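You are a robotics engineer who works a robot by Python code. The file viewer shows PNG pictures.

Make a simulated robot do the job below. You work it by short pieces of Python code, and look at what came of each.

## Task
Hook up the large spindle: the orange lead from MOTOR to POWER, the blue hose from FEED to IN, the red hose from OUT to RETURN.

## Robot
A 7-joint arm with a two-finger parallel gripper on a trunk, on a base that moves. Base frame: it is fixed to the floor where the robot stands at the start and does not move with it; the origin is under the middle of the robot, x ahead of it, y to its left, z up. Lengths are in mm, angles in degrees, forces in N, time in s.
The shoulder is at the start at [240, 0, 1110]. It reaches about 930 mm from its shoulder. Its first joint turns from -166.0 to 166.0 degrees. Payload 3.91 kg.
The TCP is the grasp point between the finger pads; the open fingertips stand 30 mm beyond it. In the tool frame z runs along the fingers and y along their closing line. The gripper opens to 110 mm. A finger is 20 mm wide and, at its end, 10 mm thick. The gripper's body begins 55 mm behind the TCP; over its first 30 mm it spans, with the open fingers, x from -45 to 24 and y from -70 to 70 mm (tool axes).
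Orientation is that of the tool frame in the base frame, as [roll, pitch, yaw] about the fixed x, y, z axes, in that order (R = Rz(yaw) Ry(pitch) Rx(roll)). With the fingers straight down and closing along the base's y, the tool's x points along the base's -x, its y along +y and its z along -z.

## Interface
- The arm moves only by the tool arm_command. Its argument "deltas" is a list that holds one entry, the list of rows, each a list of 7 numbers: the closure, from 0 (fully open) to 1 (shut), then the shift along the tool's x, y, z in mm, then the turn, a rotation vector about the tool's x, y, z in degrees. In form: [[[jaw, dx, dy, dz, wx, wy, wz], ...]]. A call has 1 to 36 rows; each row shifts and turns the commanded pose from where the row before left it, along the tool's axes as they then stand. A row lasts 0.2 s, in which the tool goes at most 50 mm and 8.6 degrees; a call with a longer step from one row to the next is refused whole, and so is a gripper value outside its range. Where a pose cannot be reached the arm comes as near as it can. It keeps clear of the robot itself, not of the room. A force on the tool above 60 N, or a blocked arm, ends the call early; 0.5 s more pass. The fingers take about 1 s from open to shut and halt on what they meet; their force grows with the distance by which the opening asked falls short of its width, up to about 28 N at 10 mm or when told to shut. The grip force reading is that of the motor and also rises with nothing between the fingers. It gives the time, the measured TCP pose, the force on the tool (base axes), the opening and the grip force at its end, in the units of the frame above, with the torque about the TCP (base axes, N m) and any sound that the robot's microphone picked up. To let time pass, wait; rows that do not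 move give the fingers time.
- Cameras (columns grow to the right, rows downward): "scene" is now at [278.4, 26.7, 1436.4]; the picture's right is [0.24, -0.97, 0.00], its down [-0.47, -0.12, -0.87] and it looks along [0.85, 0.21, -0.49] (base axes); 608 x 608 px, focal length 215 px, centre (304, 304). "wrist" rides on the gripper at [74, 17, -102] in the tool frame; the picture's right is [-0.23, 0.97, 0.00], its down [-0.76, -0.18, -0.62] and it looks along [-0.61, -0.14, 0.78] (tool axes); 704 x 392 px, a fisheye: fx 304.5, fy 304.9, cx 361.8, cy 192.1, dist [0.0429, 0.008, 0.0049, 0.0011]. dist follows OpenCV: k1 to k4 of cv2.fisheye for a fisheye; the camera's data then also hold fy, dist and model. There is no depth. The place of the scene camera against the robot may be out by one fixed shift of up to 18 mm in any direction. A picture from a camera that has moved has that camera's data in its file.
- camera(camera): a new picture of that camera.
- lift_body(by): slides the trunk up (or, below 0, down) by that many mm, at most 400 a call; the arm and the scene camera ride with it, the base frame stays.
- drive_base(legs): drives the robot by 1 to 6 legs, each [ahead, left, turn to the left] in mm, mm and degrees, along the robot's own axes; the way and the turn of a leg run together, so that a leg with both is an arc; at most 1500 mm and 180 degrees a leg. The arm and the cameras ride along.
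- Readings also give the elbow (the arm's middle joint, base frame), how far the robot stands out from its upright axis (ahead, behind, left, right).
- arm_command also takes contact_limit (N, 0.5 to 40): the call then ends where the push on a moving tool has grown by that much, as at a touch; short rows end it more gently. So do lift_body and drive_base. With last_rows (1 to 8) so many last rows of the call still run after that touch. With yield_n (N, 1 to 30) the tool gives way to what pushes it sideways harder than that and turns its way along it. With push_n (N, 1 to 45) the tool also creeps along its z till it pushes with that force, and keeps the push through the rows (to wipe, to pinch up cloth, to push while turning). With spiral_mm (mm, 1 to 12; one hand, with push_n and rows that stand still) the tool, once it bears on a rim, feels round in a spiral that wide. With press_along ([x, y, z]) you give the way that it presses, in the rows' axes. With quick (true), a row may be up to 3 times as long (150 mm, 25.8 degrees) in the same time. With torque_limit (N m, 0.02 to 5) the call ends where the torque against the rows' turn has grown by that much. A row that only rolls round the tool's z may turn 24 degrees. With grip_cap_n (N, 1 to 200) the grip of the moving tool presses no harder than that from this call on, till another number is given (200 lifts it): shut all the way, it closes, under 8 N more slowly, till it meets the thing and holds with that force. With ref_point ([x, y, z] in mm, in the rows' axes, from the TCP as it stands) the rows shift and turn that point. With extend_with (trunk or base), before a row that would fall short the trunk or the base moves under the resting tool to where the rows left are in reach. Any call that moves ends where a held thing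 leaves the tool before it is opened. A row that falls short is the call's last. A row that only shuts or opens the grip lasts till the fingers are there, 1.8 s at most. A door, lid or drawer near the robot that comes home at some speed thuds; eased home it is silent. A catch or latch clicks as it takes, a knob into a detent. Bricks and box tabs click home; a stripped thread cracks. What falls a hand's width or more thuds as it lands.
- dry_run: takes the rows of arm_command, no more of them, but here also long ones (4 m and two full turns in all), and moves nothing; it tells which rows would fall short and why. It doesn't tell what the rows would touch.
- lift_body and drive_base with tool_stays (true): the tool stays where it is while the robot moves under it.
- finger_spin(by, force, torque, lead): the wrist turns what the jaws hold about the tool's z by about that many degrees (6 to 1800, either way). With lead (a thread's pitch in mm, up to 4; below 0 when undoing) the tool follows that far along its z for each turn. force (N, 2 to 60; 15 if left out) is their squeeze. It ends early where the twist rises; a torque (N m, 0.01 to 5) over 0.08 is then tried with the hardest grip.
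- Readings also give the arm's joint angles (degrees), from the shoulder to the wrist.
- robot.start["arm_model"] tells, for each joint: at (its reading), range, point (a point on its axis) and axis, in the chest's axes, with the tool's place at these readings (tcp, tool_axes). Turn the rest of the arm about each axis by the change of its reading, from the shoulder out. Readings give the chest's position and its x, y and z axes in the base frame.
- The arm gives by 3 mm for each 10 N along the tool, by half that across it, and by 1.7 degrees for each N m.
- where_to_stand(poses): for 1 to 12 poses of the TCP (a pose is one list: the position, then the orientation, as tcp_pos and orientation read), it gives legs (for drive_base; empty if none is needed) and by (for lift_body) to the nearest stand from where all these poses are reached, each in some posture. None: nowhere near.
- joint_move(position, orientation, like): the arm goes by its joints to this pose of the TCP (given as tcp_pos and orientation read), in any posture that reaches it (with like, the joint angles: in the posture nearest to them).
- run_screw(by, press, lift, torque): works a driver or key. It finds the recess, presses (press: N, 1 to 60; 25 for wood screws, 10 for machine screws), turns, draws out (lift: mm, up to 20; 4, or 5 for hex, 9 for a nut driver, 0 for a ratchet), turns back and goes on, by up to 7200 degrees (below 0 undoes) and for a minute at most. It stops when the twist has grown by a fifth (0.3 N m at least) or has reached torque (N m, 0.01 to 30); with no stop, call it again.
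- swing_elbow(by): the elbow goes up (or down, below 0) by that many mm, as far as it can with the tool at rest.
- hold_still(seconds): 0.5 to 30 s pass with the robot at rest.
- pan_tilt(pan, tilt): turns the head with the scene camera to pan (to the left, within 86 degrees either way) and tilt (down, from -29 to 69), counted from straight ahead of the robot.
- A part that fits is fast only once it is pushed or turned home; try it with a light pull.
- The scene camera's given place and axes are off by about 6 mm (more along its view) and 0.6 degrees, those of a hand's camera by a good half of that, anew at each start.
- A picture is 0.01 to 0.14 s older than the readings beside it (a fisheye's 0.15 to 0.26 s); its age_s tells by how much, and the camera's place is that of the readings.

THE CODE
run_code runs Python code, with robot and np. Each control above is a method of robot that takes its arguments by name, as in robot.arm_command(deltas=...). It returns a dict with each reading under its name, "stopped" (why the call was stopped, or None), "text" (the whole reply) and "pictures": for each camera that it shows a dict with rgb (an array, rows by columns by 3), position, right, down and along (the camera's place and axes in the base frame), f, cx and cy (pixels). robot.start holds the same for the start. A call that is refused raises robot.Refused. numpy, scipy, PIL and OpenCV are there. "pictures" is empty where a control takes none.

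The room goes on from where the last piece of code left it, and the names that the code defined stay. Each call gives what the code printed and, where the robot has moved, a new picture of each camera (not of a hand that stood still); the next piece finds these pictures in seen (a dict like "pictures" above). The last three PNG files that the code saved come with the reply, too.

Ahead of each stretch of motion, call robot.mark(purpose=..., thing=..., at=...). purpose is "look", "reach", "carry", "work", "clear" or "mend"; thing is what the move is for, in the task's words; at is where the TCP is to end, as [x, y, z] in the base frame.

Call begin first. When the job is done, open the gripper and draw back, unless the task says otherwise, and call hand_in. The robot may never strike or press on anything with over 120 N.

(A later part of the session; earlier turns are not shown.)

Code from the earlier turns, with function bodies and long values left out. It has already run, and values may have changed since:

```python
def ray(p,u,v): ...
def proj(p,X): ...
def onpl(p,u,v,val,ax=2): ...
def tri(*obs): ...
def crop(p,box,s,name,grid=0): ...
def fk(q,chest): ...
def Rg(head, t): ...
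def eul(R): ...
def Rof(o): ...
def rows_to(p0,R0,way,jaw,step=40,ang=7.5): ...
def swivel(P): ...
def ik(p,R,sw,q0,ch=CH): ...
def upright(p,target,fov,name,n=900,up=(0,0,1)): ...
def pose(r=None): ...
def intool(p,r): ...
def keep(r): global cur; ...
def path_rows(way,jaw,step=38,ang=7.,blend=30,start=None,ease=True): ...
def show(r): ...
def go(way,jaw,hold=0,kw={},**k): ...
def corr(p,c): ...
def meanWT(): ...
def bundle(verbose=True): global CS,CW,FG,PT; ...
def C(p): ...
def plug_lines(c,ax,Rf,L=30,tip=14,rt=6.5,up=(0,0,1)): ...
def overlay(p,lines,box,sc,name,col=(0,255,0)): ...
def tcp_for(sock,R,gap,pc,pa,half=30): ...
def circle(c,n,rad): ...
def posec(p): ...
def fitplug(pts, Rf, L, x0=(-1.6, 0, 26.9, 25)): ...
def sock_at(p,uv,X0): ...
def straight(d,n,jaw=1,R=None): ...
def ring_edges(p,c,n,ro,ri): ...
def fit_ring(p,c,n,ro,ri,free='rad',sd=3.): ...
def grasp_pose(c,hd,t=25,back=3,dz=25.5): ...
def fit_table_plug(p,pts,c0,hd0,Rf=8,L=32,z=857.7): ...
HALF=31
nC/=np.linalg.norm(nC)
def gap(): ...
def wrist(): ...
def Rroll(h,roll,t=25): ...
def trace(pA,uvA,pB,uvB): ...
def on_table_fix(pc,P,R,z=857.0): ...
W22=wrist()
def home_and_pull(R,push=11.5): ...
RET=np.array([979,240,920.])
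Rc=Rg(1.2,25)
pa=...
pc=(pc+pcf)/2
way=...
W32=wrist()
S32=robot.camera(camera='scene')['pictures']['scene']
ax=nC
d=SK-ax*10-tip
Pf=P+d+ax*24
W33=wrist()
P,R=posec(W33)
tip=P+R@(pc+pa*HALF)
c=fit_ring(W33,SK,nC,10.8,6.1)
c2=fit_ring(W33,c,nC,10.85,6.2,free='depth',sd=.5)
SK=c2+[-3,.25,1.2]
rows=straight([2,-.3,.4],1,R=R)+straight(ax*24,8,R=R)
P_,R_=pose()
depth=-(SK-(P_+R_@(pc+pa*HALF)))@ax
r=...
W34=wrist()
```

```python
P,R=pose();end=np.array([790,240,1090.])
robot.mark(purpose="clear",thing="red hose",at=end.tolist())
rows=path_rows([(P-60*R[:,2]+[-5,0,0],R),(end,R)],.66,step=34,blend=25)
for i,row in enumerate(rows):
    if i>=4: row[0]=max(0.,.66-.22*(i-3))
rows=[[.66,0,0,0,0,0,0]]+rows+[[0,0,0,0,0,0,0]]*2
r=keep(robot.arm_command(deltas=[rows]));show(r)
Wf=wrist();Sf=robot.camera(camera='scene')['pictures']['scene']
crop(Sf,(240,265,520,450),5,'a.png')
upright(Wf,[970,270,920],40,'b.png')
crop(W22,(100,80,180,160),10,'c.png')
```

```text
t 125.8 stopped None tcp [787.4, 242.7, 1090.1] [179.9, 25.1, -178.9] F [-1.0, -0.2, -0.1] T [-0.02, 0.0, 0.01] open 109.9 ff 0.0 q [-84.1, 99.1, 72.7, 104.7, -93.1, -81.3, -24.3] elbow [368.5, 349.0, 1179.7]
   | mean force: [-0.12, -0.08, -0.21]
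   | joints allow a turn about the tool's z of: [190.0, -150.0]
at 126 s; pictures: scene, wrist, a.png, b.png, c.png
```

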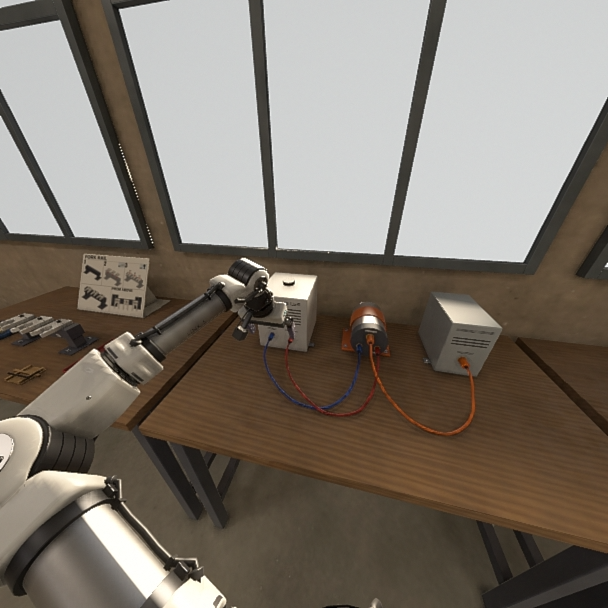

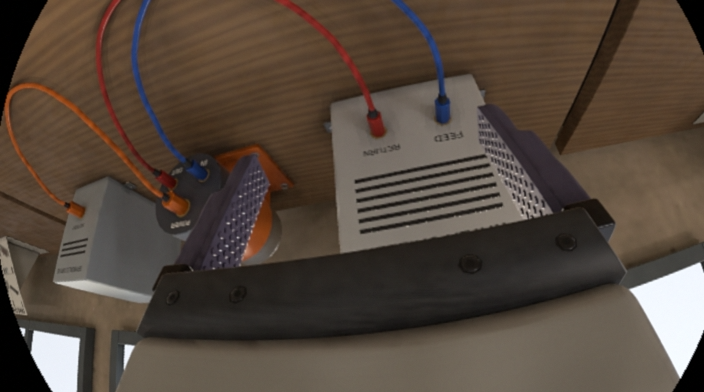

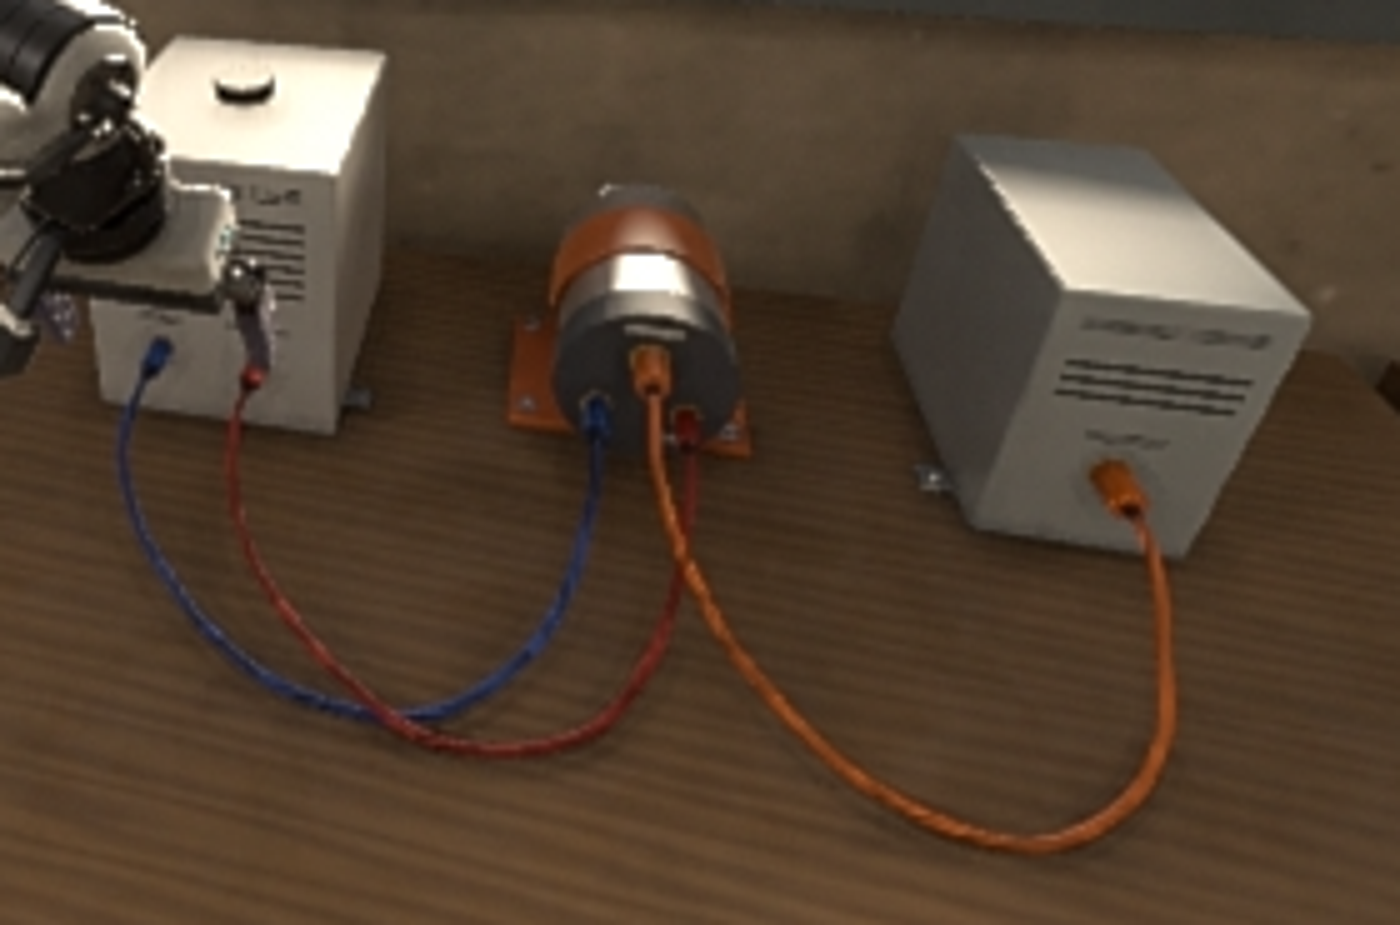

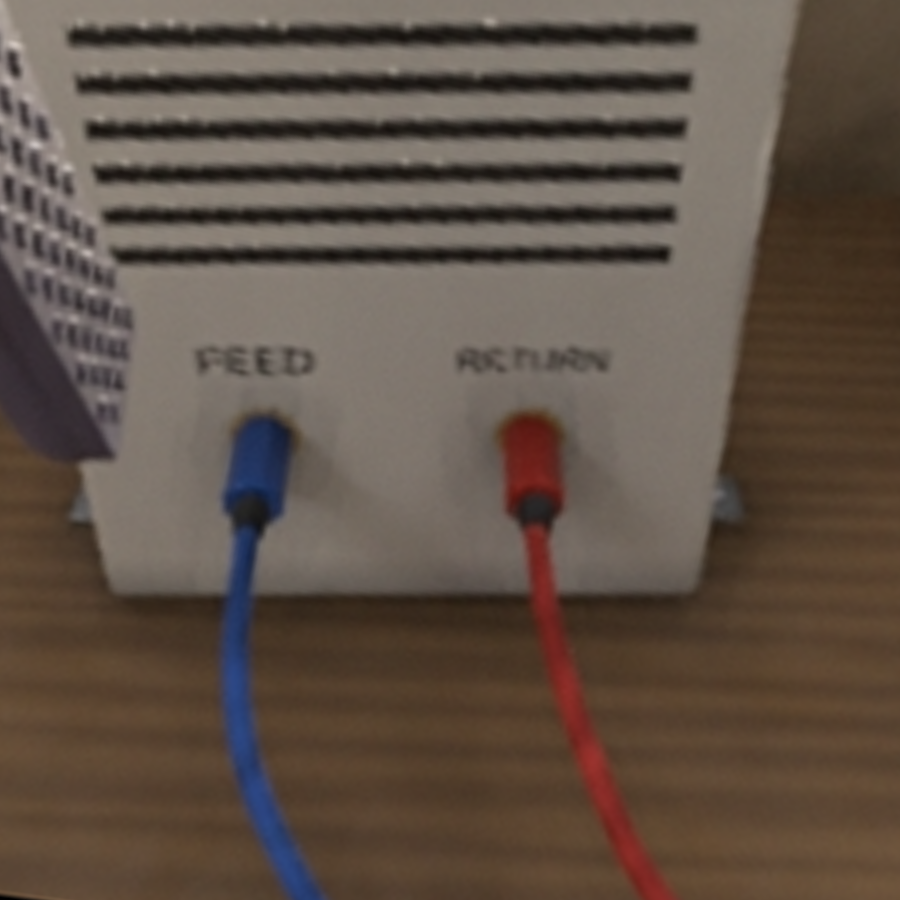

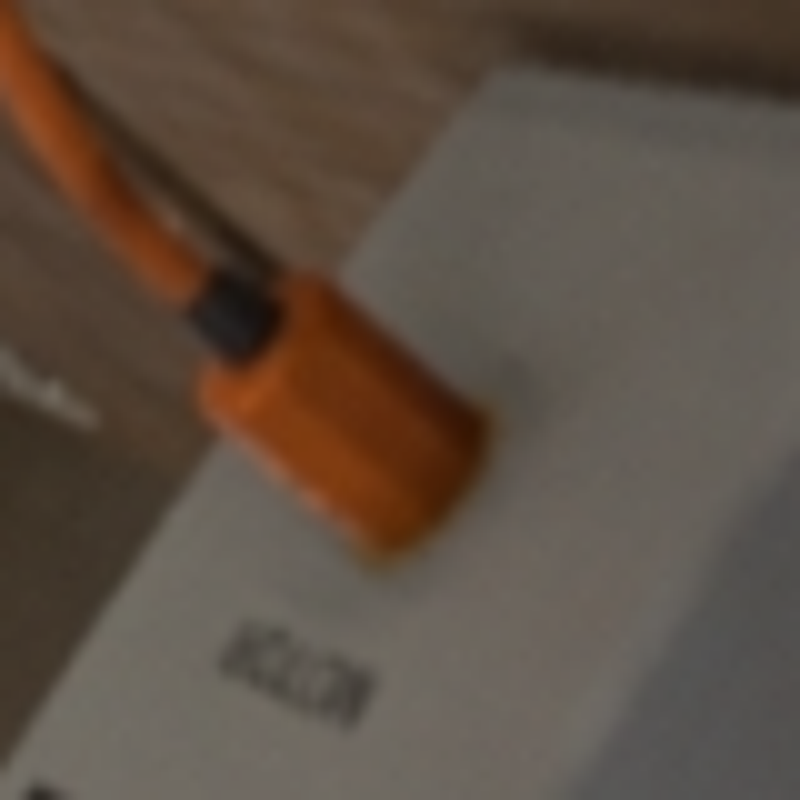

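Request:
hand_in()

```text
Handed in.
```

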